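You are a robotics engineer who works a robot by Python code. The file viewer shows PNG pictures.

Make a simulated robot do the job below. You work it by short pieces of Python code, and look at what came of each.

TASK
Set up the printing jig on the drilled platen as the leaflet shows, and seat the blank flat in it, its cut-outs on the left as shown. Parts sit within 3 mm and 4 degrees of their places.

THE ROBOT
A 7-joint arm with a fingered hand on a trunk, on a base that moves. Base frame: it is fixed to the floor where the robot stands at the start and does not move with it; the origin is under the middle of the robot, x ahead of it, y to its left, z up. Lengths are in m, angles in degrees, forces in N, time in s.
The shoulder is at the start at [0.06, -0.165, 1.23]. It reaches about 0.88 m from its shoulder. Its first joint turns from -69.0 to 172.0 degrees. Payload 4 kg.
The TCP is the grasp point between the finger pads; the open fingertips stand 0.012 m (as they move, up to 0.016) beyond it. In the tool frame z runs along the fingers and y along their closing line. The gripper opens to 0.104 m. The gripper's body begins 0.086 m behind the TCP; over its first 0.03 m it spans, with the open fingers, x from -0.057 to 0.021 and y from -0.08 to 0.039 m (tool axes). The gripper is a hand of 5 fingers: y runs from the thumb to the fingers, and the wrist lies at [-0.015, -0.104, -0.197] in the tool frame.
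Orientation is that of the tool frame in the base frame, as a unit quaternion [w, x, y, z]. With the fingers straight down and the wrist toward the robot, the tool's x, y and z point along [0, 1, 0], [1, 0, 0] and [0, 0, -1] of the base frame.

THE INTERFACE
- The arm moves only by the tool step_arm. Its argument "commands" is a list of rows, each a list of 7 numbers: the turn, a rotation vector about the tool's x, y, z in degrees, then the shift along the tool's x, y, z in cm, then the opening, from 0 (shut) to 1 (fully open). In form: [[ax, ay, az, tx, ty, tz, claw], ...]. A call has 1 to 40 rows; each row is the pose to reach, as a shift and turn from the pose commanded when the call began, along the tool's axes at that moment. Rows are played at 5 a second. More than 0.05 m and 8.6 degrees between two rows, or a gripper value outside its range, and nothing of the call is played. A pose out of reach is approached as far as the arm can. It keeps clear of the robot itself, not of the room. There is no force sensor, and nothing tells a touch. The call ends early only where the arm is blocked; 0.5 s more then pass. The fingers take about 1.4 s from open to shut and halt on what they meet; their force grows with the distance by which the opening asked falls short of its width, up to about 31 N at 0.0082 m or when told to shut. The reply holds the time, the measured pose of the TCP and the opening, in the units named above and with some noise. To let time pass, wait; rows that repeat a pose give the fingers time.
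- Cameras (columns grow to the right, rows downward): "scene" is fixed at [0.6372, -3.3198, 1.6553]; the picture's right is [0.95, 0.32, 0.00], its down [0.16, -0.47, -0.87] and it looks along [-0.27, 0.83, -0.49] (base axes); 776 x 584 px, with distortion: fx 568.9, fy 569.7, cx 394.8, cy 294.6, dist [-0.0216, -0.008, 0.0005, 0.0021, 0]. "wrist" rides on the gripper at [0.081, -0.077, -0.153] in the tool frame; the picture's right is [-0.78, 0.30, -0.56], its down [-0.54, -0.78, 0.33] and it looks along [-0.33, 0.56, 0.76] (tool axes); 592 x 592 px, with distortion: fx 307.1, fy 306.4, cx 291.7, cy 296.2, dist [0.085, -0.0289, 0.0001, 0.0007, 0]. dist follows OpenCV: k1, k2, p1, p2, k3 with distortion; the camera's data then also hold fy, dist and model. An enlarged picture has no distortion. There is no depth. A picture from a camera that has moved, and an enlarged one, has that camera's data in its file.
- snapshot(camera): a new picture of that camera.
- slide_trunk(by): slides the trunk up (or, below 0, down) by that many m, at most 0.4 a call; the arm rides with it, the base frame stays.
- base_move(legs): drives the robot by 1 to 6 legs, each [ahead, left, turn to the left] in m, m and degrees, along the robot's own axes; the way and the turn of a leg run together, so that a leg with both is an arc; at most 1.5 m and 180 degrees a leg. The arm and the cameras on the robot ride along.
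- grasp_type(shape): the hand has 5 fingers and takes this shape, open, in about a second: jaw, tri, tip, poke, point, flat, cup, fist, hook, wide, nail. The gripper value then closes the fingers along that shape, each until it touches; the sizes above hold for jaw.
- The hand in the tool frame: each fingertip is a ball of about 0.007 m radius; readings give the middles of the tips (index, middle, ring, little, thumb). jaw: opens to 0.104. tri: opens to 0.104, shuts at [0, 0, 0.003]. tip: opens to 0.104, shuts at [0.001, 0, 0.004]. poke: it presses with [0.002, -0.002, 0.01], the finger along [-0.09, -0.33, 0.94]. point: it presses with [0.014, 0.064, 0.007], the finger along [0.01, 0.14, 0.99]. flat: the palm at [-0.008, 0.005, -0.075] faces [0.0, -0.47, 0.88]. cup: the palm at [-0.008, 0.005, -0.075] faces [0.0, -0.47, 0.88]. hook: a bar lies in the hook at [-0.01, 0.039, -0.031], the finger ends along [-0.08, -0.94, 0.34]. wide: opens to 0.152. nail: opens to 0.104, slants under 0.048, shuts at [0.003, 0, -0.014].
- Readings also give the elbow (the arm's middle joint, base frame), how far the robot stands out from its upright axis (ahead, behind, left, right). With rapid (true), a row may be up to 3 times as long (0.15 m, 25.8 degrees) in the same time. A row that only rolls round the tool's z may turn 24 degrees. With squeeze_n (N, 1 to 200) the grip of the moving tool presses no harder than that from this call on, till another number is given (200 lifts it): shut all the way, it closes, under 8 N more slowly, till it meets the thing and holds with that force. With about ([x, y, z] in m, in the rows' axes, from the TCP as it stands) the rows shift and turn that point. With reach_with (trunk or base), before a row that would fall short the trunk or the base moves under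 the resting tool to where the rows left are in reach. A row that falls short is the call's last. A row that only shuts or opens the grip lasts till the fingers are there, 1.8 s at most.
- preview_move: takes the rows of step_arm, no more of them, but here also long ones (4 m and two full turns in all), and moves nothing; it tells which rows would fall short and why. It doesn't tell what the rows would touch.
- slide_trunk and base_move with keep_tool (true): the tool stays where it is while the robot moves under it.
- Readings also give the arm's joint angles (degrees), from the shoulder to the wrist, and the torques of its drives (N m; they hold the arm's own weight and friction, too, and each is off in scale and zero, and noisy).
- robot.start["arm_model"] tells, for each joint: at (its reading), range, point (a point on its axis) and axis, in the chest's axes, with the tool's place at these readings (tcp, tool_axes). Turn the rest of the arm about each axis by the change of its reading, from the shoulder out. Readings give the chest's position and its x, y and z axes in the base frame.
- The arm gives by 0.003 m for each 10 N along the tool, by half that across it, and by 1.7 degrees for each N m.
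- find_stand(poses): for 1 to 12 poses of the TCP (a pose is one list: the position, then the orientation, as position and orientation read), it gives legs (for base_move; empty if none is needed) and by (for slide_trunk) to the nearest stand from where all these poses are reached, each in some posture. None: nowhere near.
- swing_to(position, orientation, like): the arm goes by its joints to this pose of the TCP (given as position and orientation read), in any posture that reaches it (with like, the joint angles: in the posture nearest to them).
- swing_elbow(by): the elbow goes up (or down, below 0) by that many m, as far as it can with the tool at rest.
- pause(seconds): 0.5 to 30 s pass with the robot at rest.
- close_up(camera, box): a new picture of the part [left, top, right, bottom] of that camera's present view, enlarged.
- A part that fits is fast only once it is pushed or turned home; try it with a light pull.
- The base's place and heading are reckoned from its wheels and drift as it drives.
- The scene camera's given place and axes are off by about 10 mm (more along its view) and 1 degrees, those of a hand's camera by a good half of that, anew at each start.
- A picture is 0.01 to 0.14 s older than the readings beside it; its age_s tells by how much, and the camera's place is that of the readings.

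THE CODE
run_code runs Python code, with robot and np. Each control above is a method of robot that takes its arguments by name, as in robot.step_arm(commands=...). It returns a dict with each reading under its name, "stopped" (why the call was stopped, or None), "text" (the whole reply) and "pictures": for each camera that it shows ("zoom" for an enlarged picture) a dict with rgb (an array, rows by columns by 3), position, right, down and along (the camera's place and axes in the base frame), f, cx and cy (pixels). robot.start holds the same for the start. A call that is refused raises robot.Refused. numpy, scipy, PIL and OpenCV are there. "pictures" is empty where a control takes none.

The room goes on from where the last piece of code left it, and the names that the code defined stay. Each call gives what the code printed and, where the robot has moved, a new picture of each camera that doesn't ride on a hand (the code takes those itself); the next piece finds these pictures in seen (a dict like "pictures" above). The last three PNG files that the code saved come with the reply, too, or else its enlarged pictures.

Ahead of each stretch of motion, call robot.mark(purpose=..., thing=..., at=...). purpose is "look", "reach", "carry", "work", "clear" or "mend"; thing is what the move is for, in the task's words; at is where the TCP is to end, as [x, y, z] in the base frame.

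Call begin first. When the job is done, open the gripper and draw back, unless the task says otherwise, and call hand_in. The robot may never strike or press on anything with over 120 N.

Request:
begin()

```text
The code runs in /workdir/runs/start0.
clock: 0.0
position: [0.4895, -0.1812, 1.1552]
orientation: [-0.002, 0.707, 0.707, 0.0]
gripper_width: 0.1037
shape: jaw
fingertips: [[0.006, 0.0584, 0.0034], [-0.0108, 0.0592, 0.0039], [-0.0285, 0.059, 0.0004], [-0.0436, 0.0571, -0.019], [-0.0002, -0.059, 0.0017]]
joint angles: [69.5, 52.9, -39.7, 123.9, -116.7, 105.7, -127.6]
joint torques: [13.16, 1.88, 4.57, 0.21, -0.54, -0.47, -0.1]
elbow: [0.2671, -0.4281, 1.1679]
trunk travel left (down, up): [-0.725, 0.185]
robot x, y, heading: [0.0015, -0.002, -0.0]
stands out: [0.566, 0.24, 0.24, 0.511]
chest position: [0.0026, -0.0031, 1.2299]
chest axes: [[1.0, 0.0, -0.0023], [0.0, 1.0, 0.0029], [0.0023, -0.0029, 1.0]]
at 0 s; pictures: scene
```

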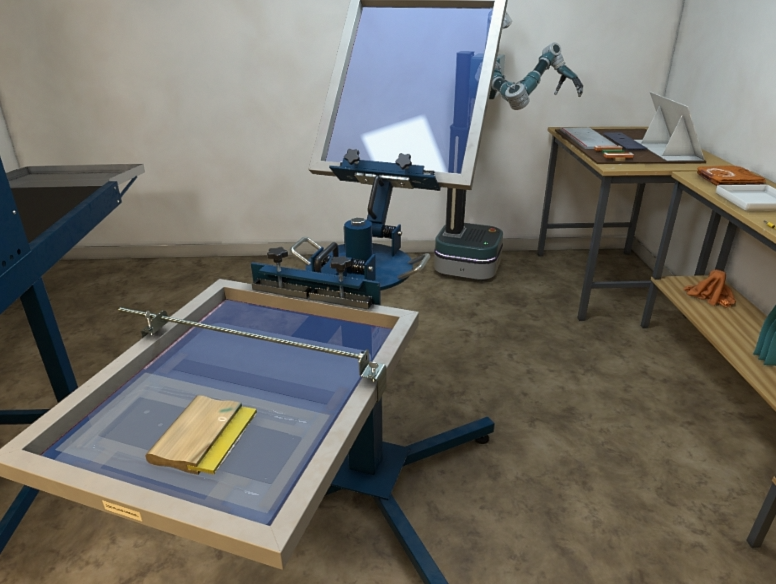

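```python
import numpy as np, cv2
from PIL import Image
print(robot.start.keys())
print(robot.start['arm_model'])
def save(p,name):
    Image.fromarray(p['rgb']).save(name)
r=robot.close_up(camera='scene',box=[540,70,740,220]); print(r['text']); save(r['pictures']['zoom'],'z1.png')
r=robot.snapshot(camera='wrist'); print(r['text']); save(r['pictures']['wrist'],'w0.png')
print({k:v for k,v in r['pictures']['wrist'].items() if k!='rgb'})
```

```text
dict_keys(['stopped', 'text', 'clock', 'position', 'orientation', 'gripper_width', 'shape', 'fingertips', 'joint angles', 'joint torques', 'elbow', 'trunk travel left (down, up)', 'robot x, y, heading', 'stands out', 'chest position', 'chest axes', 'pictures', 'arm_model'])
{'at': [69.49, 52.88, -39.66, 123.87, -116.74, 105.73, -127.56], 'range': [[-66.0, 170.0], [-23.0, 147.0], [-147.0, 147.0], [2.0, 144.0], [-164.0, 164.0], [-115.0, 115.0], [-172.0, 172.0]], 'point': [[0.0572, -0.0914, 0.0003], [0.0572, -0.1614, 0.0005], [0.1149, -0.2428, -0.0207], [0.2645, -0.425, -0.0593], [0.3132, -0.3555, 0.0014], [0.3793, -0.1889, 0.1248], [0.4125, -0.1891, 0.081]], 'axis': [[0.0, -1.0, 0.0029], [-0.3482, -0.0027, -0.9374], [0.5657, -0.798, -0.2078], [-0.3533, -0.4622, 0.8134], [0.3034, 0.7658, 0.567], [-0.6314, 0.6073, -0.4823], [0.6047, -0.0039, -0.7965]], 'slides': [False, False, False, False, False, False, False], 'tcp': [0.4844, -0.1748, -0.0722], 'tool_axes': [[-0.0001, 1.0, -0.0049], [1.0, 0.0001, 0.0036], [0.0036, -0.0049, -1.0]]}
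3.81 times; it has an f, cx and cy of its own
taken
{'position': array([ 0.4133, -0.1009,  1.3073]), 'right': array([ 0.2958, -0.7765,  0.5564]), 'down': array([-0.7778, -0.5339, -0.3315]), 'along': array([ 0.5545, -0.3347, -0.7619]), 'f': 307.1, 'cx': 291.7, 'cy': 296.2, 'fy': 306.4, 'dist': array([ 0.085 , -0.0289,  0.0001,  0.0007,  0.    ]), 'model': 'radial', 'age_s': 0.042}
at 0 s; pictures: z1.png, w0.png
```

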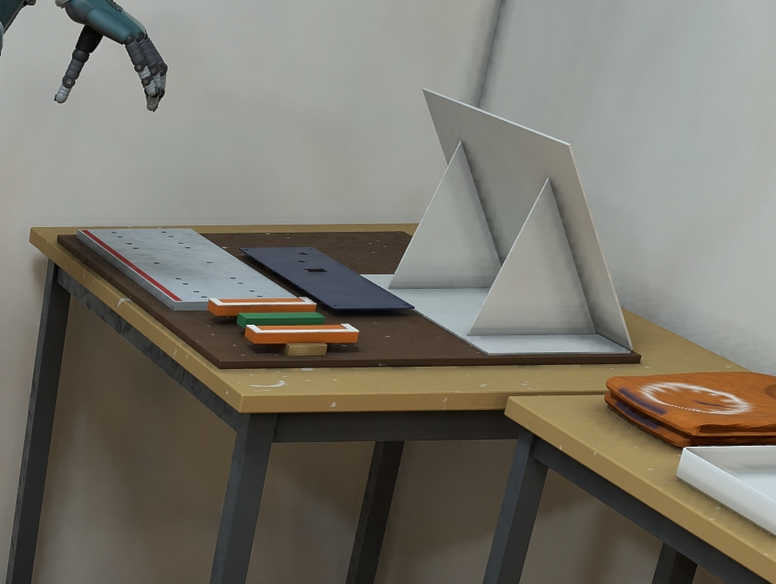

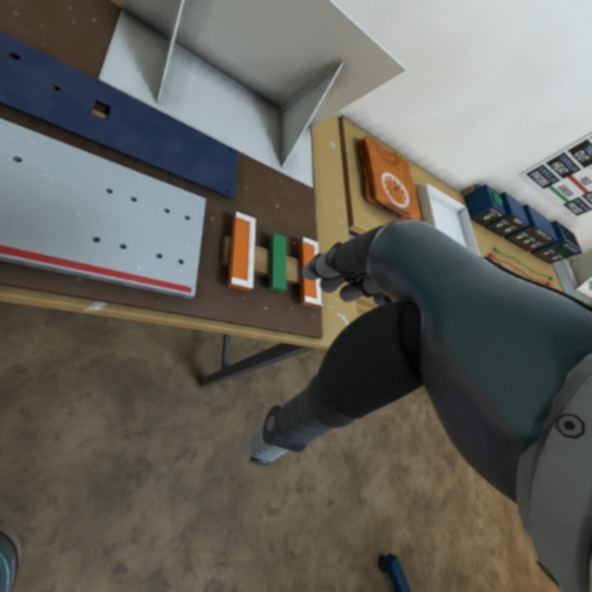

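```python
r=robot.close_up(camera='scene',box=[555,110,665,175]); print(r['text']); save(r['pictures']['zoom'],'z1.png'); Zs1=r['pictures']['zoom']
r=robot.close_up(camera='wrist',box=[0,0,340,340]); print(r['text']); save(r['pictures']['zoom'],'z2.png'); Zw1=r['pictures']['zoom']
r=robot.close_up(camera='wrist',box=[200,190,340,330]); print(r['text']); save(r['pictures']['zoom'],'z3.png'); Zw2=r['pictures']['zoom']
print({k:v for k,v in Zs1.items() if k!='rgb'})
print({k:v for k,v in Zw1.items() if k!='rgb'})
print({k:v for k,v in robot.start['pictures']['scene'].items() if k!='rgb'})
```

```text
6.98 times; it has an f, cx and cy of its own
1.82 times; it has an f, cx and cy of its own
4.25 times; it has an f, cx and cy of its own
{'position': array([ 0.6372, -3.3198,  1.6553]), 'right': array([0.9489, 0.3156, 0.    ]), 'down': array([ 0.1556, -0.4678, -0.87  ]), 'along': array([-0.2745,  0.8256, -0.493 ]), 'f': 3969.3, 'cx': -1118.7, 'cy': 1356.8, 'age_s': 0.096}
{'position': array([ 0.4133, -0.1009,  1.3073]), 'right': array([ 0.2958, -0.7765,  0.5564]), 'down': array([-0.7778, -0.5339, -0.3315]), 'along': array([ 0.5545, -0.3347, -0.7619]), 'f': 557.4, 'cx': 504.6, 'cy': 512.4, 'age_s': 0.042}
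{'position': array([ 0.6372, -3.3198,  1.6553]), 'right': array([0.9489, 0.3156, 0.    ]), 'down': array([ 0.1556, -0.4678, -0.87  ]), 'along': array([-0.2745,  0.8256, -0.493 ]), 'f': 568.9, 'cx': 394.8, 'cy': 294.6, 'fy': 569.7, 'dist': array([-0.0216, -0.008 ,  0.0005,  0.0021,  0.    ]), 'model': 'radial', 'age_s': 0.096}
at 0 s; pictures: z1.png, z2.png, z3.png
```

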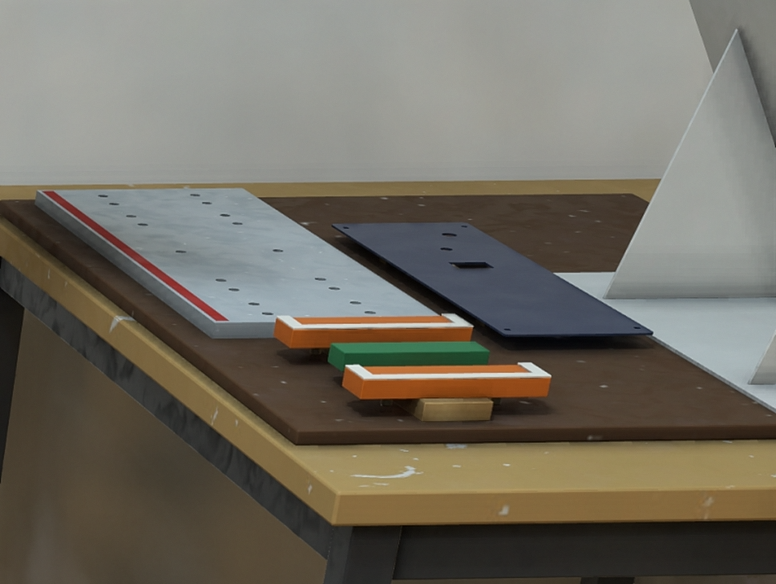

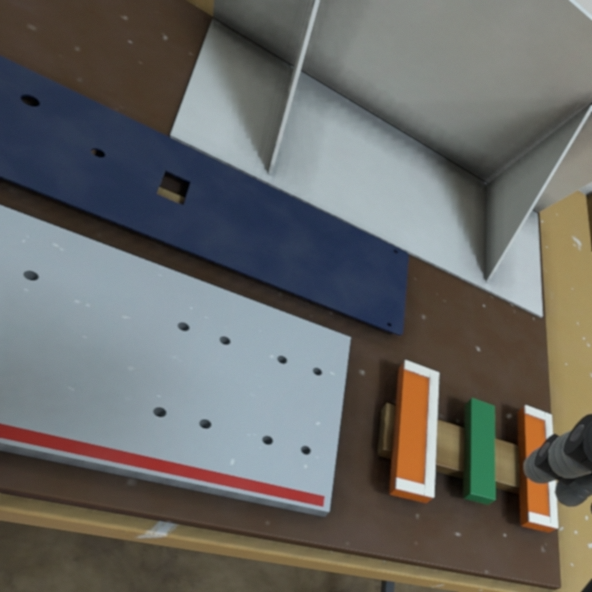

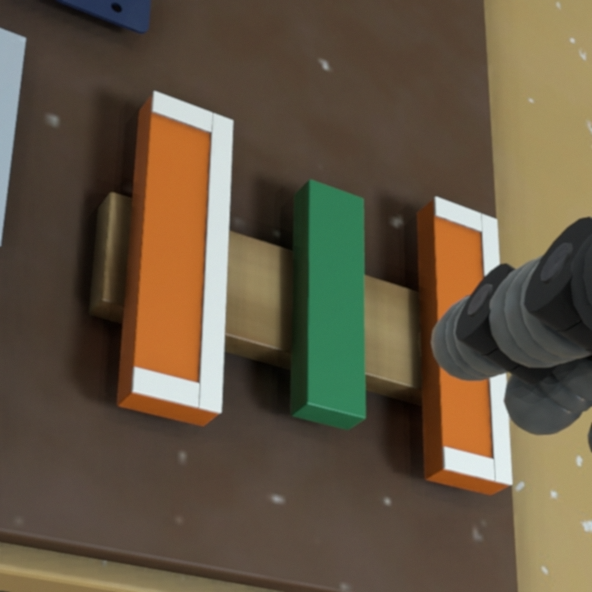

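```python
from scipy.spatial.transform import Rotation as Rot
def ray(p,u,v):
    f=p['f'];fy=p.get('fy',f)
    if 'dist' in p and p.get('dist') is not None:
        K=np.array([[f,0,p['cx']],[0,fy,p['cy']],[0,0,1.]])
        xy=cv2.undistortPointsIter(np.array([[[u,v]]],float),K,np.array(p['dist'],float),None,None,(3,50,1e-9))[0,0]
    else: xy=np.array([(u-p['cx'])/f,(v-p['cy'])/fy])
    d=xy[0]*np.array(p['right'])+xy[1]*np.array(p['down'])+np.array(p['along'])
    return np.array(p['position']),d/np.linalg.norm(d)
def proj(p,X):
    X=np.atleast_2d(X)-np.array(p['position'])
    c=np.stack([X@np.array(p['right']),X@np.array(p['down']),X@np.array(p['along'])],1)
    x=c[:,0]/c[:,2];y=c[:,1]/c[:,2]
    if 'dist' in p and p.get('dist') is not None:
        k1,k2,p1,p2,k3=p['dist'];r2=x*x+y*y;s=1+k1*r2+k2*r2*r2+k3*r2**3
        x,y=x*s+2*p1*x*y+p2*(r2+2*x*x),y*s+p1*(r2+2*y*y)+2*p2*x*y
    return np.stack([p['f']*x+p['cx'],p.get('fy',p['f'])*y+p['cy']],1)
def onz(p,u,v,z):
    o,d=ray(p,u,v);return o+d*(z-o[2])/d[2]
def tri(obs):
    A=np.zeros((3,3));b=np.zeros(3);R=[ray(*o) for o in obs]
    for o,d in R:
        M=np.eye(3)-np.outer(d,d);A+=M;b+=M@o
    X=np.linalg.solve(A,b)
    return X,[np.linalg.norm(np.cross(X-o,d)) for o,d in R]
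np.set_printoptions(precision=4,suppress=True)
print(tri([(Zw1,330,510),(Zs1,218,322)]))
print(tri([(Zw1,402,333),(Zs1,508,337)]))
print(tri([(Zw1,409,255),(Zs1,654,333)]))
r=robot.close_up(camera='scene',box=[540,70,740,220]); Zs0=r['pictures']['zoom']
W0=robot.snapshot(camera='wrist')['pictures']['wrist']
print('stand top right',tri([(W0,405,69),(Zs0,570,145)]))
print('stand foot right',tri([(W0,312,186),(Zs0,488,353)]))
print('fingers',proj(Zs0,[[0.4895+0.0584,-0.1812+0.006,1.1552-0.0034],[0.4895-0.059,-0.1812,1.1552-0.0017]]))
```

```text
(array([ 0.6462, -0.1441,  0.8508]), [np.float64(0.005105450147221015), np.float64(0.005105450147221176)])
(array([ 0.8605, -0.1131,  0.853 ]), [np.float64(0.0019871467267452837), np.float64(0.001987146726745154)])
(array([ 0.9645, -0.0723,  0.8547]), [np.float64(0.002137026795318201), np.float64(0.002137026795318098)])
stand top right (array([ 1.0858, -0.2298,  1.115 ]), [np.float64(0.009298059298738478), np.float64(0.009298059298738675)])
stand foot right (array([ 1.0473, -0.2478,  0.8489]), [np.float64(0.004515791318182005), np.float64(0.004515791318181976)])
fingers [[132.504   75.2211]
 [ 41.3326  69.7553]]
at 0 s; pictures: 007_zoom.png
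```

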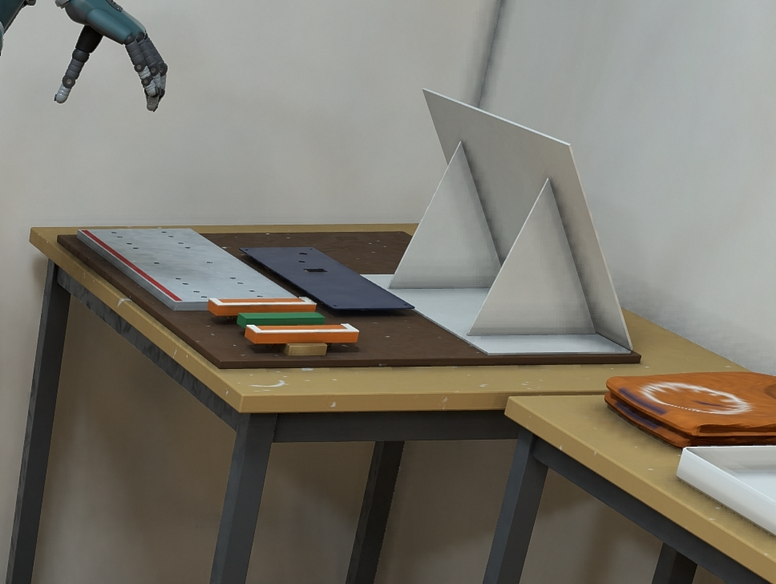

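```python
def rotcam(p,R):
    q=dict(p)
    for k in('right','down','along'): q[k]=R.apply(np.array(p[k]))
    return q
tips=np.array([[0.4895+0.0584,-0.1812+0.006,1.1552-0.0034],[0.4895-0.059,-0.1812,1.1552-0.0017]])
z=robot.close_up(camera='scene',box=[545,65,595,105])['pictures']['zoom'];save(z,'z1.png');Zs2=z
print(proj(z,tips))
d_obs=np.mean([ray(Zs0,152,103)[1],ray(Zs0,61,97)[1]],0)
d_true=np.mean([(t-Zs0['position'])/np.linalg.norm(t-Zs0['position']) for t in tips],0)
Rs=Rot.from_rotvec(np.cross(d_obs,d_true))
print(np.degrees(Rs.as_rotvec()))
S0=rotcam(Zs0,Rs);S1=rotcam(Zs1,Rs)
print('platen nr',tri([(Zw1,330,510),(S1,218,322)]))
print('blank nr',tri([(Zw1,402,333),(S1,508,337)]))
print('blank fr',tri([(Zw1,409,255),(S1,654,333)]))
print('stand top right',tri([(W0,405,69),(S0,570,145)]))
print('stand foot right',tri([(W0,312,186),(S0,488,353)]))
print('stand foot left',tri([(Zw1,171,136),(S0,360,274)]))
for n,(u,v) in dict(table_nl=(30,228),table_nr=(240,392),mat_nl=(57,236),mat_nr=(219,363),mat_fr=(640,357),platen_nl=(78,230),platen_fl=(191,228),stand_br=(632,350)).items():
    print(n,onz(S0,u,v,0.87))
```

```text
[[448.4322 331.5231]
 [105.4445 310.9609]]
[0.5909 0.1135 0.5356]
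platen nr (array([ 0.6206, -0.141 ,  0.8878]), [np.float64(0.0013107348994413626), np.float64(0.0013107348994410523)])
blank nr (array([ 0.8278, -0.1121,  0.8872]), [np.float64(0.001124198469256322), np.float64(0.0011241984692564081)])
blank fr (array([ 0.9293, -0.0739,  0.8878]), [np.float64(0.0013018129814916979), np.float64(0.0013018129814915637)])
stand top right (array([ 1.0527, -0.2216,  1.1355]), [np.float64(0.001836431293381502), np.float64(0.001836431293381551)])
stand foot right (array([ 1.0143, -0.2391,  0.8774]), [np.float64(0.0005224471371058621), np.float64(0.0005224471371056763)])
stand foot left (array([0.864 , 0.1433, 0.8768]), [np.float64(0.00322337433218791), np.float64(0.0032233743321880147)])
table_nl [0.3757 0.3316 0.87  ]
table_nr [ 0.7134 -0.5027  0.87  ]
mat_nl [0.4217 0.2885 0.87  ]
mat_nr [ 0.685  -0.3769  0.87  ]
mat_fr [ 1.2037 -0.1666  0.87  ]
platen_nl [0.4496 0.3425 0.87  ]
platen_fl [0.6198 0.4171 0.87  ]
stand_br [ 1.198  -0.1334  0.87  ]
at 0 s; pictures: z1.png
```

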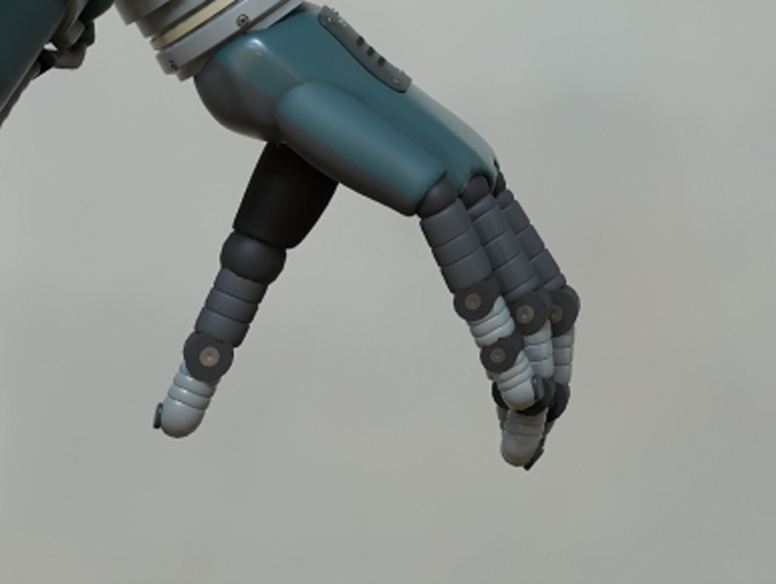

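```python
z=robot.close_up(camera='scene',box=[400,0,776,330])['pictures']['zoom'];save(z,'z1.png');Zs3=rotcam(z,Rs)
z=robot.close_up(camera='scene',box=[630,80,720,170])['pictures']['zoom'];save(z,'z2.png');Zs4=rotcam(z,Rs)
z=robot.close_up(camera='scene',box=[590,140,645,172])['pictures']['zoom'];save(z,'z3.png');Zs5=rotcam(z,Rs)
```

```text
at 0 s; pictures: z1.png, z2.png, z3.png
```

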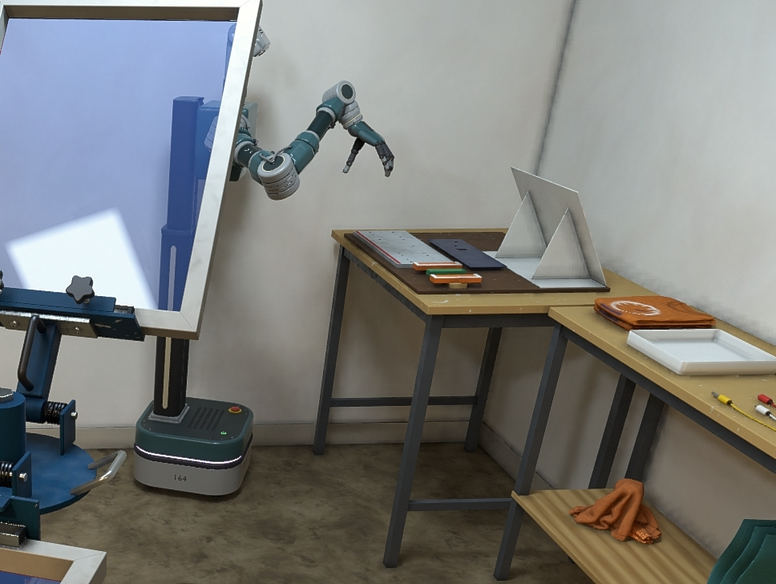

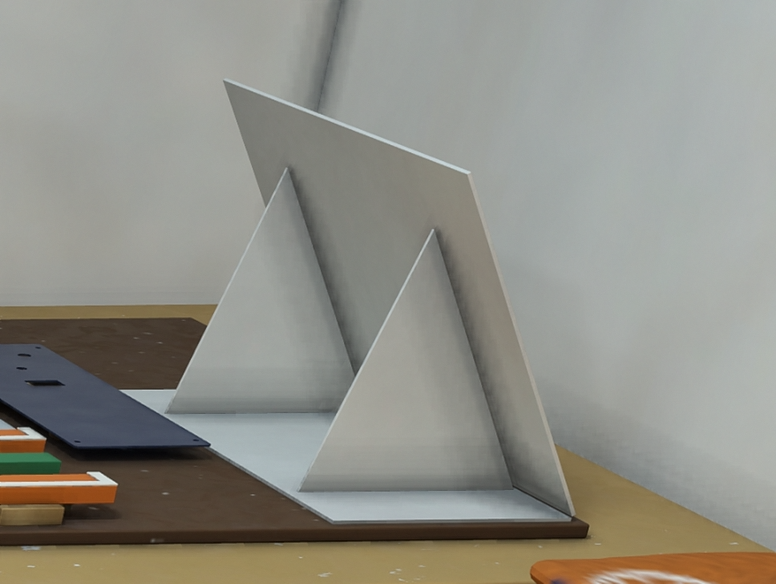

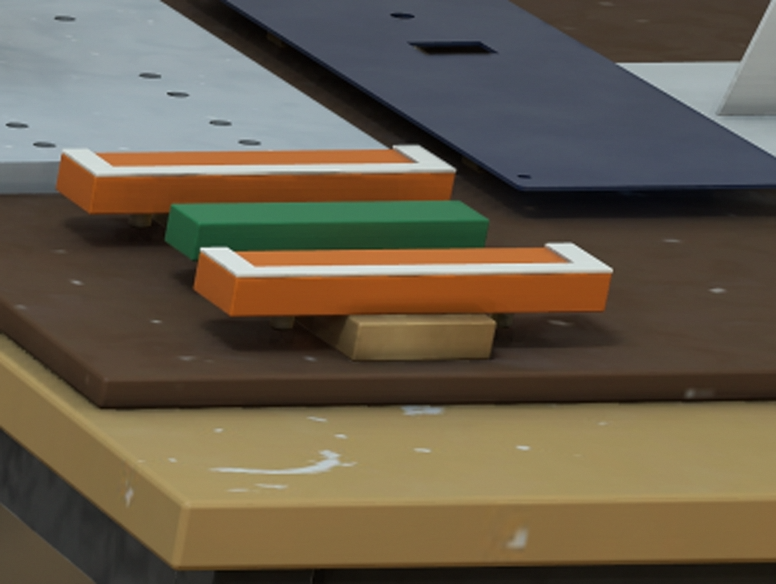

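```python
a=onz(Zw1,330,510,0.888);b=onz(Zw1,0,444,0.888);c=onz(Zw1,350,337,0.888);d=onz(Zw1,0,207,0.888)
print(a,b,c,d,np.degrees(np.arctan2((b-a)[1],(b-a)[0]))-90,np.degrees(np.arctan2((d-c)[1],(d-c)[0]))-90,np.degrees(np.arctan2((c-a)[1],(c-a)[0])))
TH=np.radians(22.0)
def uv(X,th=None):
    th=TH if th is None else th
    X=np.array(X);return np.array([X[0]*np.cos(th)+X[1]*np.sin(th),-X[0]*np.sin(th)+X[1]*np.cos(th),X[2]])
def xy(U,th=None):
    th=TH if th is None else th
    return uv(U,-th)
for n,X in dict(pl_nr=a,pl_fr=c,pl_nl=onz(S1,36,191,0.888),pl_fl=onz(S1,244,188,0.888),bl_nr=onz(Zw1,402,333,0.888),bl_fr=onz(Zw1,409,255,0.888),bl_nl=onz(S1,332,224,0.888),bl_fl=onz(S1,464,222,0.888),
   st_tr=[1.0527,-0.2216,1.1355],st_tl=onz(Zs4,224,80,1.1355),st_fr=[1.0143,-0.2391,0.8774],st_fl=[0.864,0.1433,0.8768],st_br=onz(Zs4,574,517,0.877),t_nl=onz(S0,30,228,0.865),t_nr=onz(S0,240,392,0.865),
   o1=onz(Zw2,154,92,0.9),o1b=onz(Zw2,222,413,0.9),g=onz(Zw2,311,181,0.9),gb=onz(Zw2,365,418,0.9),o2=onz(Zw2,436,197,0.9),o2b=onz(Zw2,511,485,0.9),
   legnr=onz(Zs3,391,566,0),legnl=onz(Zs3,319,454,0),legfl=onz(Zs3,471,450,0),wall=onz(Zs3,490,455,0)).items(): print(n,uv(X))
AM=robot.start['arm_model']
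def fk(q):
    R=np.eye(3);t=np.zeros(3);pts=[]
    for i in range(7):
        p=np.array(AM['point'][i]);ax=np.array(AM['axis'][i]);ax=ax/np.linalg.norm(ax)
        pts.append(R@p+t)
        Ri=Rot.from_rotvec(ax*np.radians(q[i]-AM['at'][i])).as_matrix()
        t=R@(p-Ri@p)+t;R=R@Ri
    return R@np.array(AM['tcp'])+t,R@np.array(AM['tool_axes']).T,np.array(pts)
print(fk(AM['at']))
```

```text
[ 0.622  -0.1409  0.888 ] [0.5441 0.0476 0.888 ] [ 0.7837 -0.0758  0.888 ] [0.6891 0.1547 0.888 ] 22.44272197964567 22.325643345593278 21.937329682754257
pl_nr [ 0.5239 -0.3636  0.888 ]
pl_fr [ 0.6982 -0.3638  0.888 ]
pl_nl [0.5171 0.0717 0.888 ]
pl_fl [0.6988 0.0744 0.888 ]
bl_nr [ 0.7263 -0.4142  0.888 ]
bl_fr [ 0.8318 -0.416   0.888 ]
bl_nl [ 0.7251 -0.0586  0.888 ]
bl_fl [ 0.8373 -0.0568  0.888 ]
st_tr [ 0.893  -0.5998  1.1355]
st_tl [ 0.8996 -0.1779  1.1355]
st_fr [ 0.8509 -0.6017  0.8774]
st_fl [ 0.8548 -0.1908  0.8768]
st_br [ 1.0449 -0.5993  0.877 ]
t_nl [0.4798 0.1889 0.865 ]
t_nr [ 0.4803 -0.7169  0.865 ]
o1 [ 0.6851 -0.4144  0.9   ]
o1b [ 0.551 -0.45   0.9  ]
g [ 0.6695 -0.4884  0.9   ]
gb [ 0.5642 -0.5147  0.9   ]
o2 [ 0.6853 -0.5551  0.9   ]
o2b [ 0.5501 -0.5901  0.9   ]
legnr [ 0.5354 -0.6733  0.    ]
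legnl [0.5399 0.1725 0.    ]
legfl [1.1552 0.179  0.    ]
wall [1.2108 0.1293 0.    ]
(array([ 0.4844, -0.1748, -0.0722]), array([[-0.0001,  1.    ,  0.0036],
       [ 1.    ,  0.0001, -0.0049],
       [-0.0049,  0.0036, -1.    ]]), array([[ 0.0572, -0.0914,  0.0003],
       [ 0.0572, -0.1614,  0.0005],
       [ 0.1149, -0.2428, -0.0207],
       [ 0.2645, -0.425 , -0.0593],
       [ 0.3132, -0.3555,  0.0014],
       [ 0.3793, -0.1889,  0.1248],
       [ 0.4125, -0.1891,  0.081 ]]))
at 0 s; pictures: none, as the robot has not moved
```

```python
from scipy.optimize import least_squares, minimize
TH=np.radians(22.3)
LIM=np.array(AM['range'],float)
CAMP=np.array([0.081,-0.077,-0.153])
R0=Rot.from_quat(np.roll(robot.start['orientation'],-1)).as_matrix()
CAMR=R0.T@np.stack([W0['right'],W0['down'],W0['along']],1)
CAMP=R0.T@(W0['position']-np.array(robot.start['position']));print(CAMP,CAMR)
def Rtool(yaw,pitch=0,roll=0):
    # in table frame; yaw 0: fingers (tool y) along +u
    B=np.array([[0,1,0],[1,0,0],[0,0,-1.]]).T
    return Rot.from_euler('z',yaw,degrees=True).as_matrix()@Rot.from_euler('y',pitch,degrees=True).as_matrix()@Rot.from_euler('x',roll,degrees=True).as_matrix()@B
def ik(P,R,chest,q0,w=0.002):
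    def f(q):
        p,r,_=fk(q)
        return np.concatenate([(p+chest-P)*10,Rot.from_matrix(r@R.T).as_rotvec()*2,w*np.radians(q-q0)*10])
    s=least_squares(f,np.clip(q0,LIM[:,0]+2.1,LIM[:,1]-2.1),bounds=(LIM[:,0]+2,LIM[:,1]-2))
    p,r,pts=fk(s.x)
    return s.x,np.linalg.norm(p+chest-P),np.degrees(np.linalg.norm(Rot.from_matrix(r@R.T).as_rotvec())),pts+chest
def ikpath(poses,chest,q0,n=5):
    p,r,_=fk(q0);p=p+chest;q=np.array(q0,float)
    for name,P,R in poses:
        P=np.array(P,float);dr=Rot.from_matrix(R@r.T).as_rotvec()
        for k in range(1,n+1):
            q,e,ea,pts=ik(p+(P-p)*k/n,Rot.from_rotvec(dr*k/n).as_matrix()@r,chest,q)
        print(f'{name:10s}',np.round(q),round(e,4),round(ea,1),'elbow',np.round(pts[3],2))
        p,r=P,R
for chest in ([0.20,-0.12,1.35],[0.24,-0.12,1.38]):
    chest=np.array(chest);print(chest)
    ikpath([('o1',[0.618,-0.432,0.9],Rtool(90)),('R',[0.61,-0.32,0.9],Rtool(90)),('g',[0.618,-0.5,0.9],Rtool(90)),('C',[0.61,-0.145,0.9],Rtool(90)),('mid',[0.61,-0.35,1.0],Rtool(0)),('o2',[0.618,-0.572,0.9],Rtool(-90)),('mid',[0.61,-0.3,1.0],Rtool(0)),('L',[0.61,0.03,0.9],Rtool(90)),('bl',[0.78,-0.236,0.89],Rtool(0)),('blp',[0.61,-0.145,0.9],Rtool(0))],chest,AM['at'])
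```

```text
[ 0.0807 -0.0766 -0.1517] [[-0.7749 -0.5348 -0.3369]
 [ 0.2942 -0.7769  0.5567]
 [-0.5594  0.3322  0.7594]]
[ 0.2  -0.12  1.35]
o1         [  81.   61. -145.   76. -162.  -45. -155.] 0.0376 19.8 elbow [ 0.43 -0.57  1.31]
R          [  88.   57. -145.  101. -162.  -15. -154.] 0.0262 14.9 elbow [ 0.45 -0.56  1.33]
g          [  68.   49. -145.   35. -162.  -83. -146.] 0.0412 17.9 elbow [ 0.46 -0.53  1.25]
C          [  92.   30. -145.  104. -162.   -4. -130.] 0.0045 4.0 elbow [ 0.56 -0.44  1.35]
mid        [  93.   76. -128.  132. -156.   53.  -95.] 0.0 0.0 elbow [ 0.36 -0.61  1.34]
o2         [  78.   68. -121.   97. -133.   75.  -40.] 0.0 0.0 elbow [ 0.4  -0.59  1.31]
mid        [  92.   66. -128.  134. -158.   61.  -85.] 0.0 0.0 elbow [ 0.41 -0.58  1.34]
L          [  93.   -1. -143.   91. -157.   -1. -111.] 0.0 0.0 elbow [ 0.6  -0.27  1.35]
bl         [  82.   33. -127.   90. -150.   43.  -80.] 0.0 0.0 elbow [ 0.55 -0.45  1.3 ]
blp        [  78.   27. -129.  118. -162.   73.  -59.] 0.0 0.0 elbow [ 0.56 -0.42  1.28]
[ 0.24 -0.12  1.38]
o1         [  79.   64. -145.   84. -162.  -36. -162.] 0.0338 17.2 elbow [ 0.45 -0.58  1.33]
R          [  83.   58. -145.  103. -162.  -11. -158.] 0.0209 11.8 elbow [ 0.48 -0.56  1.34]
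g          [  71.   60. -145.   58. -162.  -63. -157.] 0.0353 17.4 elbow [ 0.46 -0.57  1.31]
C          [  88.   29. -145.  106. -125.    1. -170.] 0.0011 0.8 elbow [ 0.6  -0.44  1.36]
mid        [  -0.   75.  -36.  135. -162.   59. -112.] 0.0002 0.1 elbow [ 0.31 -0.61  1.28]
o2         [  55.   72.  -99.  100. -142.   77.  -39.] 0.0 0.0 elbow [ 0.4  -0.6   1.31]
mid        [  10.   66.  -45.  136. -162.   69. -114.] 0.0026 1.8 elbow [ 0.34 -0.59  1.23]
L          [  76.   11. -126.   94. -117.   17. -170.] 0.0001 0.0 elbow [ 0.62 -0.33  1.29]
bl         [  50.   41.  -87.   94. -161.   54. -103.] 0.0 0.0 elbow [ 0.5  -0.49  1.21]
blp        [  83.   13. -145.  118. -162.   73.  -39.] 0.0012 0.9 elbow [ 0.63 -0.35  1.33]
at 0 s; pictures: none, as the robot has not moved
```

```python
import time
AX=np.array(AM['axis']);AX/=np.linalg.norm(AX,axis=1)[:,None];PT=np.array(AM['point']);AT=np.array(AM['at'])
TCP0=np.array(AM['tcp']);TR0=np.array(AM['tool_axes']).T
u_,_,v_=np.linalg.svd(TR0);TR0=u_@v_
KX=[np.array([[0,-a[2],a[1]],[a[2],0,-a[0]],[-a[1],a[0],0]]) for a in AX];KX2=[k@k for k in KX]
def fkj(q):
    R=np.eye(3);t=np.zeros(3);pts=np.zeros((7,3));axs=np.zeros((7,3))
    for i in range(7):
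        pts[i]=R@PT[i]+t;axs[i]=R@AX[i];a=np.radians(q[i]-AT[i])
        Ri=np.eye(3)+np.sin(a)*KX[i]+(1-np.cos(a))*KX2[i]
        t=R@(PT[i]-Ri@PT[i])+t;R=R@Ri
    p=R@TCP0+t
    J=np.vstack([np.cross(axs,p-pts).T,axs.T])
    return p,R@TR0,pts,J
def ik2(P,R,chest,q0,it=60,center=0.0):
    q=np.array(q0,float)
    for k in range(it):
        p,r,pts,J=fkj(q)
        e=np.concatenate([P-chest-p,0.3*cv2.Rodrigues(R@r.T)[0][:,0]]);J=J.copy();J[3:]*=0.3
        if np.linalg.norm(e)<1e-4 and (center==0 or k>25):break
        free=np.ones(7,bool)
        for _ in range(3):
            Jf=J*free
            Ji=Jf.T@np.linalg.inv(Jf@Jf.T+1e-4*np.eye(6));dq=Ji@e
            if center and k<it-10:
                m=(q-LIM.mean(1))/((LIM[:,1]-LIM[:,0])/2)
                dq+=(np.eye(7)-Ji@Jf)@(-center*m**5*free)*free
            bad=((q<=LIM[:,0]+1e-6)&(dq<0))|((q>=LIM[:,1]-1e-6)&(dq>0))
            if not bad.any():break
            free&=~bad
        dq*=min(1,0.3/max(1e-9,np.abs(dq).max()))
        q=np.clip(q+np.degrees(dq),LIM[:,0],LIM[:,1])
    return q,np.linalg.norm(e),pts+chest
rng=np.random.default_rng(0)
def sols(P,R,chest,n=25):
    out=[]
    for i in range(n):
        q,e,pts=ik2(np.array(P),R,chest,rng.uniform(LIM[:,0],LIM[:,1]),center=0.3)
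        if e<1e-3 and not any(np.abs(q-o[0]).max()<25 for o in out): out.append((q,pts[3]))
    return sorted(out,key=lambda o:-np.minimum(o[0]-LIM[:,0],LIM[:,1]-o[0]).min())
chest=np.array([0.2,-0.12,1.3]);t=time.time()
for nm,P,yaw in [('o1',[0.618,-0.432,0.9],90),('o1',[0.618,-0.432,0.9],-90),('R',[0.61,-0.32,0.9],90),('R',[0.61,-0.32,0.9],-90),('L',[0.61,0.03,0.9],90),('L',[0.61,0.03,0.9],-90),('o2',[0.618,-0.572,0.9],-90),('bl',[0.78,-0.236,0.89],0),('blp',[0.61,-0.145,0.9],0)]:
    print(nm,yaw)
    for q,el in sols(P,Rtool(yaw),chest)[:5]: print('   ',np.round(q),np.round(el,2),round(np.minimum(q-LIM[:,0],LIM[:,1]-q).min()))
print(time.time()-t)
```

```text
o1 90
    [ 52.  74. -78.  89. -59.  61.  88.] [ 0.35 -0.6   1.23] 54
    [ 16.  63. -26.  89. 101. -77. -86.] [ 0.32 -0.58  1.15] 38
    [ 13.  60. -21.  89. -82.  80.  95.] [ 0.32 -0.57  1.13] 35
    [ 89.  -3. 125.  89.  93.  92.   3.] [ 0.6  -0.28  1.28] 20
    [  70.  -11.  101.   89.  -65. -112. -172.] [ 0.57 -0.23  1.18] 0
o1 -90
    [  72.   59. -105.  112. -130.   98.  -29.] [ 0.44 -0.56  1.24] 17
    [   7.   -7.   13.  112.  -46. -102.   60.] [ 0.32 -0.25  0.97] 13
    [  51.   60.  -79.  112.   41. -106.  143.] [ 0.41 -0.57  1.18] 9
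R 90
    [  71.   68. -103.  103.  -64.   45.  104.] [ 0.4  -0.59  1.25] 41
    [ 17.  55. -30. 103. -90.  74. 112.] [ 0.33 -0.56  1.11] 41
    [ 13.  51. -23. 103.  86. -79. -68.] [ 0.33 -0.54  1.09] 36
    [ 94. -18. 133. 103.  99.  86.   4.] [ 0.58 -0.19  1.31] 5
R -90
    [  84.   39. -121.  113. -116.   97.   -9.] [ 0.53 -0.48  1.26] 18
    [   4.  -15.   -1.  113.  -56. -107.   70.] [ 0.3  -0.19  0.97] 8
    [   4.  -17.    1.  113.  123.  106. -112.] [ 0.3  -0.18  0.98] 6
L 90
    [ 64.  20. -94.  97.  73. -44. -15.] [ 0.55 -0.38  1.16] 43
    [ 31.  10. -52.  97.  52. -76. -33.] [ 0.44 -0.33  1.02] 33
    [  34.   12.  -55.   97. -126.   73.  149.] [ 0.45 -0.34  1.03] 23
    [ 104.   -4. -147.   97. -108.   -6. -151.] [ 0.59 -0.25  1.37] 0
L -90
    [  78.  -18. -115.   67.  -93.  103.   -2.] [ 0.57 -0.16  1.23] 5
o2 -90
    [ 57.  74. -87. 103.  43. -87. 130.] [ 0.35 -0.6   1.24] 28
    [  61.   74.  -92.  103. -136.   86.  -49.] [ 0.35 -0.6   1.25] 28
    [  40.   73.  -67.  103. -140.   90.  -54.] [ 0.34 -0.6   1.22] 24
    [  19.   -5.   39.  103.  137.   87. -138.] [ 0.38 -0.27  0.98] 18
    [100.  -5. 141. 103. 130.   3. 137.] [ 0.59 -0.26  1.35] 6
bl 0
    [ 17.   3.  -8.  96.   0. -76.   9.] [ 0.38 -0.3   0.98] 26
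    [  69.   42.  -99.   96. -147.   55. -103.] [ 0.5 -0.5  1.2] 17
    [ 19. -23.  18.  96. 164.  72. 160.] [ 0.38 -0.15  1.01] 0
blp 0
    [ 45.  38. -84. 125.  12. -87.  85.] [ 0.46 -0.48  1.11] 19
    [ 11.  24. -46. 125.  -3. -90.  51.] [ 0.33 -0.41  0.99] 19
    [ -5.   3. -27. 125. -15. -85.  24.] [ 0.25 -0.29  0.96] 19
    [  73.   35. -115.  125. -159.   80.  -72.] [ 0.53 -0.46  1.21] 5
    [  -6.    1.  -25.  125.  164.   85. -159.] [ 0.24 -0.28  0.96] 0
13.640995502471924
at 0 s; pictures: none, as the robot has not moved
```

```python
HAND=np.array([(300,270),(385,218),(440,224),(592,300),(592,592),(535,592),(515,500),(420,390),(260,470),(245,440),(325,350)],np.float32)
def camof(p,r):
    c=r@CAMR
    return dict(position=p+r@CAMP,right=c[:,0],down=c[:,1],along=c[:,2],f=307.1,fy=306.4,cx=291.7,cy=296.2)
LF=np.array([[0.896,-0.185,1.135],[0.896,-0.6,1.135],[1.045,-0.6,0.88],[1.045,-0.185,0.88]])
LFS=np.array([LF[0]*(1-a)*(1-b)+LF[1]*a*(1-b)+LF[2]*a*b+LF[3]*(1-a)*b for a in (0,.5,1) for b in (0,.5,1)])
nrm=np.array([0.255,0,0.149]);nrm/=np.linalg.norm(nrm)
def look_cost(q,chest,verbose=False):
    p,r,pts,_=fkj(q);p=p+chest;cam=camof(p,r)
    px=proj(cam,LFS);dep=(LFS-cam['position'])@cam['along']
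    c=np.sum(np.maximum(0,0.05-dep))*100
    c+=np.sum(np.maximum(0,np.abs(px-296)-270)**2)/400
    c+=sum(max(0,cv2.pointPolygonTest(HAND,(float(a),float(b)),True)+10)**2 for a,b in px)/400
    d=cam['position']-LFS[4];cs=d@nrm/np.linalg.norm(d)
    c+=-10*min(cs,0.62)
    c+=max(0,1.23-p[2])**2*3000
    m=np.minimum(q-LIM[:,0],LIM[:,1]-q);c+=np.sum(np.maximum(0,20-m)**2)/100
    c+=np.linalg.norm(Rot.from_matrix(r@Rtool(0).T).as_rotvec())**2*1.0
    c+=max(0,30-q[3])**2/100
    if verbose: print('tcp',p,'cam',cam['position'],'cos',cs,'rot',np.degrees(Rot.from_matrix(r@Rtool(0).T).as_rotvec()),'\n',np.round(px),'elbow',pts[3]+chest)
    return c
for chest in([0.24,-0.14,1.39],):
    chest=np.array(chest);res=[]
    for q0 in ([80,20,-80,30,10,-80,80],[80,0,-60,30,-20,-70,20],[85,10,-90,30,10,-70,130]):
        s=minimize(look_cost,np.array(q0,float),args=(chest,),method='Powell',options=dict(maxfev=2500))
        print(np.round(s.x),s.fun);look_cost(s.x,chest,True)
```

```text
[  68.    2. -120.   11.   38.  -78.   53.] 277.82947188823215
tcp [ 0.9241 -0.4783  1.0319] cam [ 0.9448 -0.2916  1.0206] cos -0.14816659712784555 rot [-61.9163   5.4163 -33.4678] 
 [[-32. 131.]
 [306. 395.]
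 [649. 664.]
 [602. 509.]
 [250. 234.]
 [-98. -37.]
 [385. 379.]
 [269. 289.]
 [153. 199.]] elbow [ 0.6101 -0.2978  1.2558]
[ 64.   3. -78.  11.  -3. -80.  49.] 277.81657877435623
tcp [ 0.9239 -0.4781  1.032 ] cam [ 0.9447 -0.2915  1.0206] cos -0.1485792177374512 rot [-61.9528   5.5222 -33.4604] 
 [[-32. 130.]
 [306. 396.]
 [648. 664.]
 [602. 509.]
 [250. 234.]
 [-97. -38.]
 [384. 379.]
 [269. 289.]
 [154. 198.]] elbow [ 0.6065 -0.2987  1.2479]
[  55.   -2.  -20.   67.  -30. -100.  -97.] 4.732415522744
tcp [ 0.9403 -0.3411  1.2288] cam [ 0.7931 -0.2436  1.2938] cos -0.023588152835590317 rot [-82.8615  38.5919  74.9228] 
 [[536.  24.]
 [465.  57.]
 [441.  68.]
 [196. 230.]
 [263. 182.]
 [295. 159.]
 [ 62. 311.]
 [150. 252.]
 [201. 218.]] elbow [ 0.5871 -0.2805  1.2129]
at 0 s; pictures: none, as the robot has not moved
```

```python
def view_ok(p,r,mg=20):
    cam=camof(p,r);px=proj(cam,LFS);dep=(LFS-cam['position'])@cam['along']
    if dep.min()<0.08 or np.abs(px-296).max()>296-mg:return None
    if any(cv2.pointPolygonTest(HAND,(float(a),float(b)),True)>-5 for a,b in px):return None
    d=cam['position']-LFS[4];return d@nrm/np.linalg.norm(d)
chest=np.array([0.24,-0.14,1.39]);SH=chest+np.array([0.0572,-0.1614,0])
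WR=np.array([-0.015,-0.104,-0.197])
cands=[]
for i in range(60000):
    y,pi,ro=rng.uniform(-100,100),rng.uniform(-10,60),rng.uniform(-40,40)
    r=Rtool(y,pi,ro);w=np.array([rng.uniform(0.85,0.96),rng.uniform(-0.55,-0.05),rng.uniform(1.35,1.55)])
    if np.linalg.norm(w-SH)>0.645:continue
    p=w-r@WR
    if p[2]<1.22:continue
    cs=view_ok(p,r)
    if cs is not None and cs>0.45:cands.append((cs,np.degrees(np.linalg.norm(Rot.from_matrix(r@Rtool(0).T).as_rotvec())),y,pi,ro,p,w))
print(len(cands))
cands.sort(key=lambda c:-c[0]+c[1]/600)
for c in cands[:12]:
    q,e,pts=ik2(c[5],Rtool(*c[2:5]),chest,[80,10,-80,30,10,-80,80],center=0.3)
    print(np.round(c[:5],2),c[5],c[6],np.round(q),round(e,4))
```

```text
261
[  0.58  74.99 -72.62  25.91  -9.22] [ 0.9179 -0.3353  1.2477] [ 0.9317 -0.3231  1.4702] [  95.   19.  -85.   36.   76. -105.   82.] 0.0001
[  0.59  85.09 -78.5   28.96   8.1 ] [ 0.9599 -0.359   1.3198] [ 0.9186 -0.3699  1.5389] [  98.   22.  -71.   34.   68. -102.   92.] 0.0001
[  0.59  91.84 -84.06  43.84  -3.14] [ 0.9282 -0.2508  1.2734] [ 0.9304 -0.3127  1.4879] [  94.   18.  -74.   36.   86. -104.  101.] 0.0001
[  0.58  86.37 -74.45  46.78   0.78] [ 0.9118 -0.3938  1.2219] [ 0.9141 -0.468   1.4325] [  88.   32.  -70.   36.   83. -101.   79.] 0.0001
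[  0.59  93.32 -89.51  26.94   2.87] [ 0.9428 -0.357   1.2946] [ 0.9179 -0.3533  1.5164] [  98.   23.  -79.   39.   73. -105.  104.] 0.0001
[  0.58  93.65 -92.77  19.37  -4.53] [ 0.9174 -0.3525  1.2326] [ 0.9196 -0.32    1.4534] [  97.   23.  -93.   45.   80. -104.  109.] 0.0001
[  0.57  85.42 -83.46  23.92  -4.36] [ 0.9159 -0.3477  1.2474] [ 0.9142 -0.3328  1.4702] [  97.   25.  -90.   46.   81. -103.  100.] 0.0001
[  0.58  89.12 -87.36  25.63  -6.23] [ 0.9131 -0.361   1.2859] [ 0.9191 -0.3524  1.5089] [ 102.   24.  -95.   39.   87. -106.   98.] 0.0001
[  0.59  99.63 -98.22  30.12  -8.75] [ 0.9163 -0.3112  1.2736] [ 0.93   -0.3222  1.4962] [ 100.   19.  -93.   35.   91. -108.  109.] 0.0001
[  0.57  88.35 -84.42  23.7    5.65] [ 0.943  -0.3709  1.3012] [ 0.9072 -0.3573  1.5212] [  99.   26.  -81.   44.   72. -103.  102.] 0.0001
[  0.59 101.21 -95.79  31.3    5.8 ] [ 0.9515 -0.4068  1.2697] [ 0.9156 -0.4154  1.4899] [  93.   28.  -71.   38.   68. -102.  106.] 0.0001
[  0.56  88.33 -79.11  43.4   -0.47] [ 0.9122 -0.4256  1.2439] [ 0.9104 -0.4869  1.4586] [  91.   32.  -71.   33.   80. -103.   80.] 0.0001
at 0 s; pictures: none, as the robot has not moved
```

```python
chest=np.array([0.24,-0.14,1.39])
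PL=np.array([0.912,-0.345,1.26]);RL=Rtool(-72,26,-6)
print(view_ok(PL,RL),np.round(proj(camof(PL,RL),LF)),camof(PL,RL)['position'])
qL,e,pts=ik2(PL,RL,chest,[95,19,-85,36,76,-105,82],center=0.3);print(qL,e)
def jpath(qa,qb,chest):
    pa=fkj(qa)[0];pb=fkj(qb)[0]
    for s in np.linspace(0,1,11):
        p,r,pts,_=fkj(qa+(qb-qa)*s);d=(pb-pa)/np.linalg.norm(pb-pa)
        t=np.clip((p-pa)@d,0,np.linalg.norm(pb-pa))
        print(round(s,1),p+chest,round(np.linalg.norm(p-pa-t*d),3),'wrist',pts[5]+chest,'elbow',pts[3]+chest)
jpath(AT,qL,chest)
def path2(poses,chest,q0,n=6):
    p,r,_,_=fkj(q0);p=p+chest;q=np.array(q0,float)
    for name,P,R in poses:
        P=np.array(P,float);dr=Rot.from_matrix(R@r.T).as_rotvec();mm=99;me=0
        for k in range(1,n+1):
            q,e,pts=ik2(p+(P-p)*k/n,Rot.from_rotvec(dr*k/n).as_matrix()@r,chest,q,center=0.1);mm=min(mm,np.minimum(q-LIM[:,0],LIM[:,1]-q).min());me=max(me,e)
        print(f'{name:8s}',np.round(q),round(me,4),'margin',round(mm),'elbow',np.round(pts[3],2))
        p,r=P,R
    return q
seq=[('o1up',[0.618,-0.432,1.0],Rtool(-90)),('o1',[0.618,-0.432,0.9],Rtool(-90)),('R',[0.61,-0.32,0.9],Rtool(-90)),('g',[0.618,-0.5,0.9],Rtool(-90)),('C',[0.61,-0.145,0.9],Rtool(-90)),('o2',[0.618,-0.572,0.9],Rtool(-90)),('mid',[0.61,-0.3,1.0],Rtool(0)),('L',[0.61,0.03,0.9],Rtool(90)),('bl',[0.78,-0.236,0.89],Rtool(0)),('blp',[0.61,-0.145,0.9],Rtool(0))]
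path2(seq,chest,qL)
qL2=qL.copy();qL2[4]-=180;qL2[5]*=-1;qL2[6]-=180
path2(seq,chest,qL2)
```

```text
0.5563371734890581 [[ 92. 455.]
 [406. 200.]
 [265. 153.]
 [ 39. 289.]] [ 1.0014 -0.3092  1.4216]
[ 101.0077   24.7111  -97.0558   44.6109   87.7875 -100.5074   87.013 ] 5.258769156220975e-05
0.0 [ 0.7244 -0.3148  1.3178] 0.0 wrist [ 0.6193 -0.3289  1.5148] elbow [ 0.5045 -0.565   1.3307]
0.1 [ 0.7261 -0.1997  1.3354] 0.116 wrist [ 0.6618 -0.3236  1.5103] elbow [ 0.5203 -0.5531  1.3368]
0.2 [ 0.7328 -0.1184  1.4052] 0.215 wrist [ 0.7022 -0.3173  1.5028] elbow [ 0.5353 -0.5406  1.3444]
0.3 [ 0.7814 -0.0913  1.4935] 0.29 wrist [ 0.7401 -0.3111  1.4935] elbow [ 0.5492 -0.5276  1.3536]
0.4 [ 0.8739 -0.117   1.5506] 0.337 wrist [ 0.7751 -0.3061  1.4834] elbow [ 0.5621 -0.514   1.3643]
0.5 [ 0.978  -0.1777  1.5452] 0.334 wrist [ 0.807  -0.303   1.4738] elbow [ 0.5736 -0.5     1.3761]
0.6 [ 1.0524 -0.2493  1.4817] 0.279 wrist [ 0.8357 -0.3029  1.4661] elbow [ 0.5837 -0.4856  1.3892]
0.7 [ 1.0735 -0.3099  1.3915] 0.211 wrist [ 0.8612 -0.3062  1.4619] elbow [ 0.5924 -0.4709  1.4032]
0.8 [ 1.044  -0.3464  1.3107] 0.141 wrist [ 0.8831 -0.3131  1.4625] elbow [ 0.5995 -0.4559  1.4181]
0.9 [ 0.9831 -0.3561  1.2637] 0.072 wrist [ 0.9013 -0.3233  1.4693] elbow [ 0.6051 -0.4407  1.4336]
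1.0 [ 0.912 -0.345  1.26 ] 0.0 wrist [ 0.9151 -0.3364  1.4835] elbow [ 0.6089 -0.4253  1.4497]
o1up     [  63.   61.  -96.  120.   47. -105.  155.] 0.0001 margin 10 elbow [ 0.46 -0.59  1.31]
o1       [  27.   52.  -65.  107.   25. -104.  143.] 0.0 margin 9 elbow [ 0.41 -0.56  1.2 ]
R        [  33.   38.  -74.  107.   27. -115.  154.] 0.0001 margin 0 elbow [ 0.45 -0.5   1.16]
g        [ 11.  54. -43. 105.  19. -99. 129.] 0.0 margin 1 elbow [ 0.35 -0.57  1.19]
C        [  49.   12.  -94.   90.   45. -115.  172.] 0.0093 margin 0 elbow [ 0.55 -0.35  1.17]
o2       [ 19.  66. -55. 100.  28. -86. 131.] 0.0001 margin 0 elbow [ 0.36 -0.61  1.25]
mid      [ 19.  64. -58. 136.  11. -72.  73.] 0.0 margin 8 elbow [ 0.36 -0.6   1.24]
L        [ 43.  16. -83.  90.  58. -48. -21.] 0.0 margin 11 elbow [ 0.53 -0.38  1.15]
bl       [ 23.  29. -48.  92.   9. -61.  49.] 0.0 margin 45 elbow [ 0.43 -0.45  1.12]
blp      [  4.  24. -54. 115. -14. -77.  60.] 0.0 margin 29 elbow [ 0.33 -0.43  1.08]
o1up     [  78.   59. -115.  121. -128.   99.  -20.] 0.0 margin 16 elbow [ 0.48 -0.58  1.35]
o1       [  63.   53. -112.  107. -136.   91.  -18.] 0.0 margin 17 elbow [ 0.49 -0.56  1.29]
R        [  69.   34. -120.  107. -125.   95.   -3.] 0.0 margin 20 elbow [ 0.56 -0.48  1.28]
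g        [  59.   62. -107.  105. -140.   85.  -27.] 0.0 margin 21 elbow [ 0.45 -0.59  1.3 ]
C        [  71.    4. -122.   91. -108.   96.    7.] 0.0 margin 19 elbow [ 0.62 -0.31  1.27]
o2       [  57.   69. -104.  100. -142.   78.  -36.] 0.0 margin 21 elbow [ 0.41 -0.61  1.31]
mid      [  28.   66.  -66.  135. -164.   71. -105.] 0.0152 margin 0 elbow [ 0.38 -0.6   1.26]
L        [  81.    2. -135.   90. -128.    9. -149.] 0.0094 margin 0 elbow [ 0.63 -0.3   1.33]
bl       [  53.   38.  -93.   92. -162.   54.  -98.] 0.0001 margin 2 elbow [ 0.52 -0.5   1.22]
blp      [  77.   16. -139.  115. -164.   76.  -45.] 0.0001 margin 0 elbow [ 0.62 -0.38  1.3 ]
at 0 s; pictures: none, as the robot has not moved
```

```python
def Rz(d):return Rot.from_euler('z',d,degrees=True).as_matrix()
def rows_from(p0,R0_,poses,g=1.0):
    return [list(np.degrees(Rot.from_matrix(R0_.T@R).as_rotvec()))+list(100*R0_.T@(np.array(P)-p0))+[g] for P,R in poses]
P0=np.array(robot.start['position']);C0=np.array(robot.start['chest position'])
def emu(seq,chest,head):
    ps=[(Rz(-head)@(np.array(P)-chest)+C0,Rz(-head)@R) for _,P,R in seq]
    r=robot.preview_move(commands=rows_from(P0,R0,ps));return r
full=[('look',PL,RL)]+seq
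r=emu(full,np.array([0.24,-0.14,1.39]),0);print(r.keys());print(r['text'])
r=emu(full,np.array([0.24,-0.25,1.39]),15);print(r['text'])
```

```text
dict_keys(['stopped', 'text', 'would fall short', 'fingertips at the last pose, as now bent (base frame)', 'pictures'])
would fall short: row 8, 9 (row 8: joint 3, 5 at its end (1 is at the shoulder); short by 0.104 m and 34.0 degrees; another posture of the arm reaches the last pose; with reach_with the robot looks for a place from which the rows are in reach)
fingertips at the last pose, as now bent (base frame): [[0.431, -0.003, 0.736], [0.432, -0.02, 0.735], [0.432, -0.036, 0.74], [0.43, -0.051, 0.759], [0.314, -0.009, 0.737]]
would fall short: row 9 (row 9: joint 3, 5 at its end (1 is at the shoulder); short by 0.323 m and 85.0 degrees; another posture of the arm reaches the last pose; with reach_with the robot looks for a place from which the rows are in reach)
fingertips at the last pose, as now bent (base frame): [[0.445, -0.007, 0.736], [0.441, -0.024, 0.736], [0.437, -0.04, 0.74], [0.431, -0.054, 0.759], [0.33, 0.017, 0.737]]
at 0 s; pictures: scene
```

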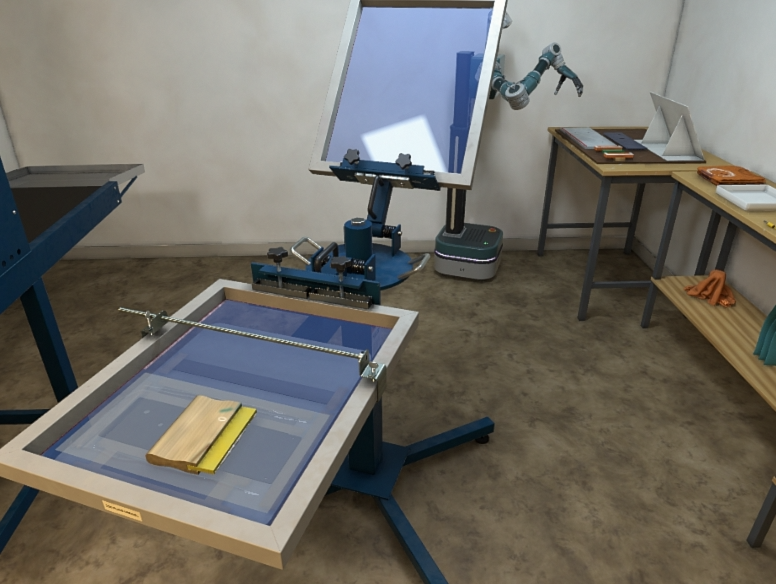

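```python
def mkseq(Lv=0.03,Rv=-0.32,pick=-0.572):
    s=[('o1up',[0.618,-0.432,1.0],Rtool(-90)),('o1',[0.618,-0.432,0.9],Rtool(-90)),('R',[0.61,Rv,0.9],Rtool(-90)),('g',[0.618,-0.5,0.9],Rtool(-90)),('C',[0.61,-0.145,0.9],Rtool(-90)),('o2',[0.618,pick,0.9],Rtool(-90))]
    for a in (0.25,0.5,0.75,1.0): s.append(('m%.2f'%a,[0.61,pick+(Lv-pick)*a,0.97],Rtool(-90+180*a)))
    s+=[('L',[0.61,Lv,0.9],Rtool(90)),('Lup',[0.61,Lv,0.97],Rtool(90)),('blup',[0.78,-0.236,0.97],Rtool(0)),('bl',[0.78,-0.236,0.89],Rtool(0)),('blp',[0.61,-0.145,0.9],Rtool(0))]
    return s
sq=mkseq();t=time.time()
for cu,cv,head in [(0.2,-0.25,15),(0.2,-0.35,15),(0.2,-0.35,30),(0.2,-0.44,30),(0.2,-0.44,45),(0.15,-0.35,30),(0.1,-0.3,20)]:
    for cz in (1.15,1.25,1.39):
        try:
            r=emu(sq,np.array([cu,cv,cz]),head);print(cu,cv,head,cz,str(r['would fall short'])[:110])
        except robot.Refused as e: print(cu,cv,head,cz,e)
print(time.time()-t)
```

```text
0.2 -0.25 15 1.15 row 7, 8, 9 (row 7: joint 4 at its end (1 is at the shoulder); short by 0.037 m and 11.0 degrees; another post
0.2 -0.25 15 1.25 row 8 (row 8: joint 4 at its end (1 is at the shoulder); short by 0.141 m and 43.0 degrees; another posture of
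Traceback (most recent call last):
  File "code13", line 11, in <module>
    r=emu(sq,np.array([cu,cv,cz]),head);print(cu,cv,head,cz,str(r['would fall short'])[:110])
                                                                ~^^^^^^^^^^^^^^^^^^^^
KeyError: 'would fall short'
at 0 s; pictures: scene
```

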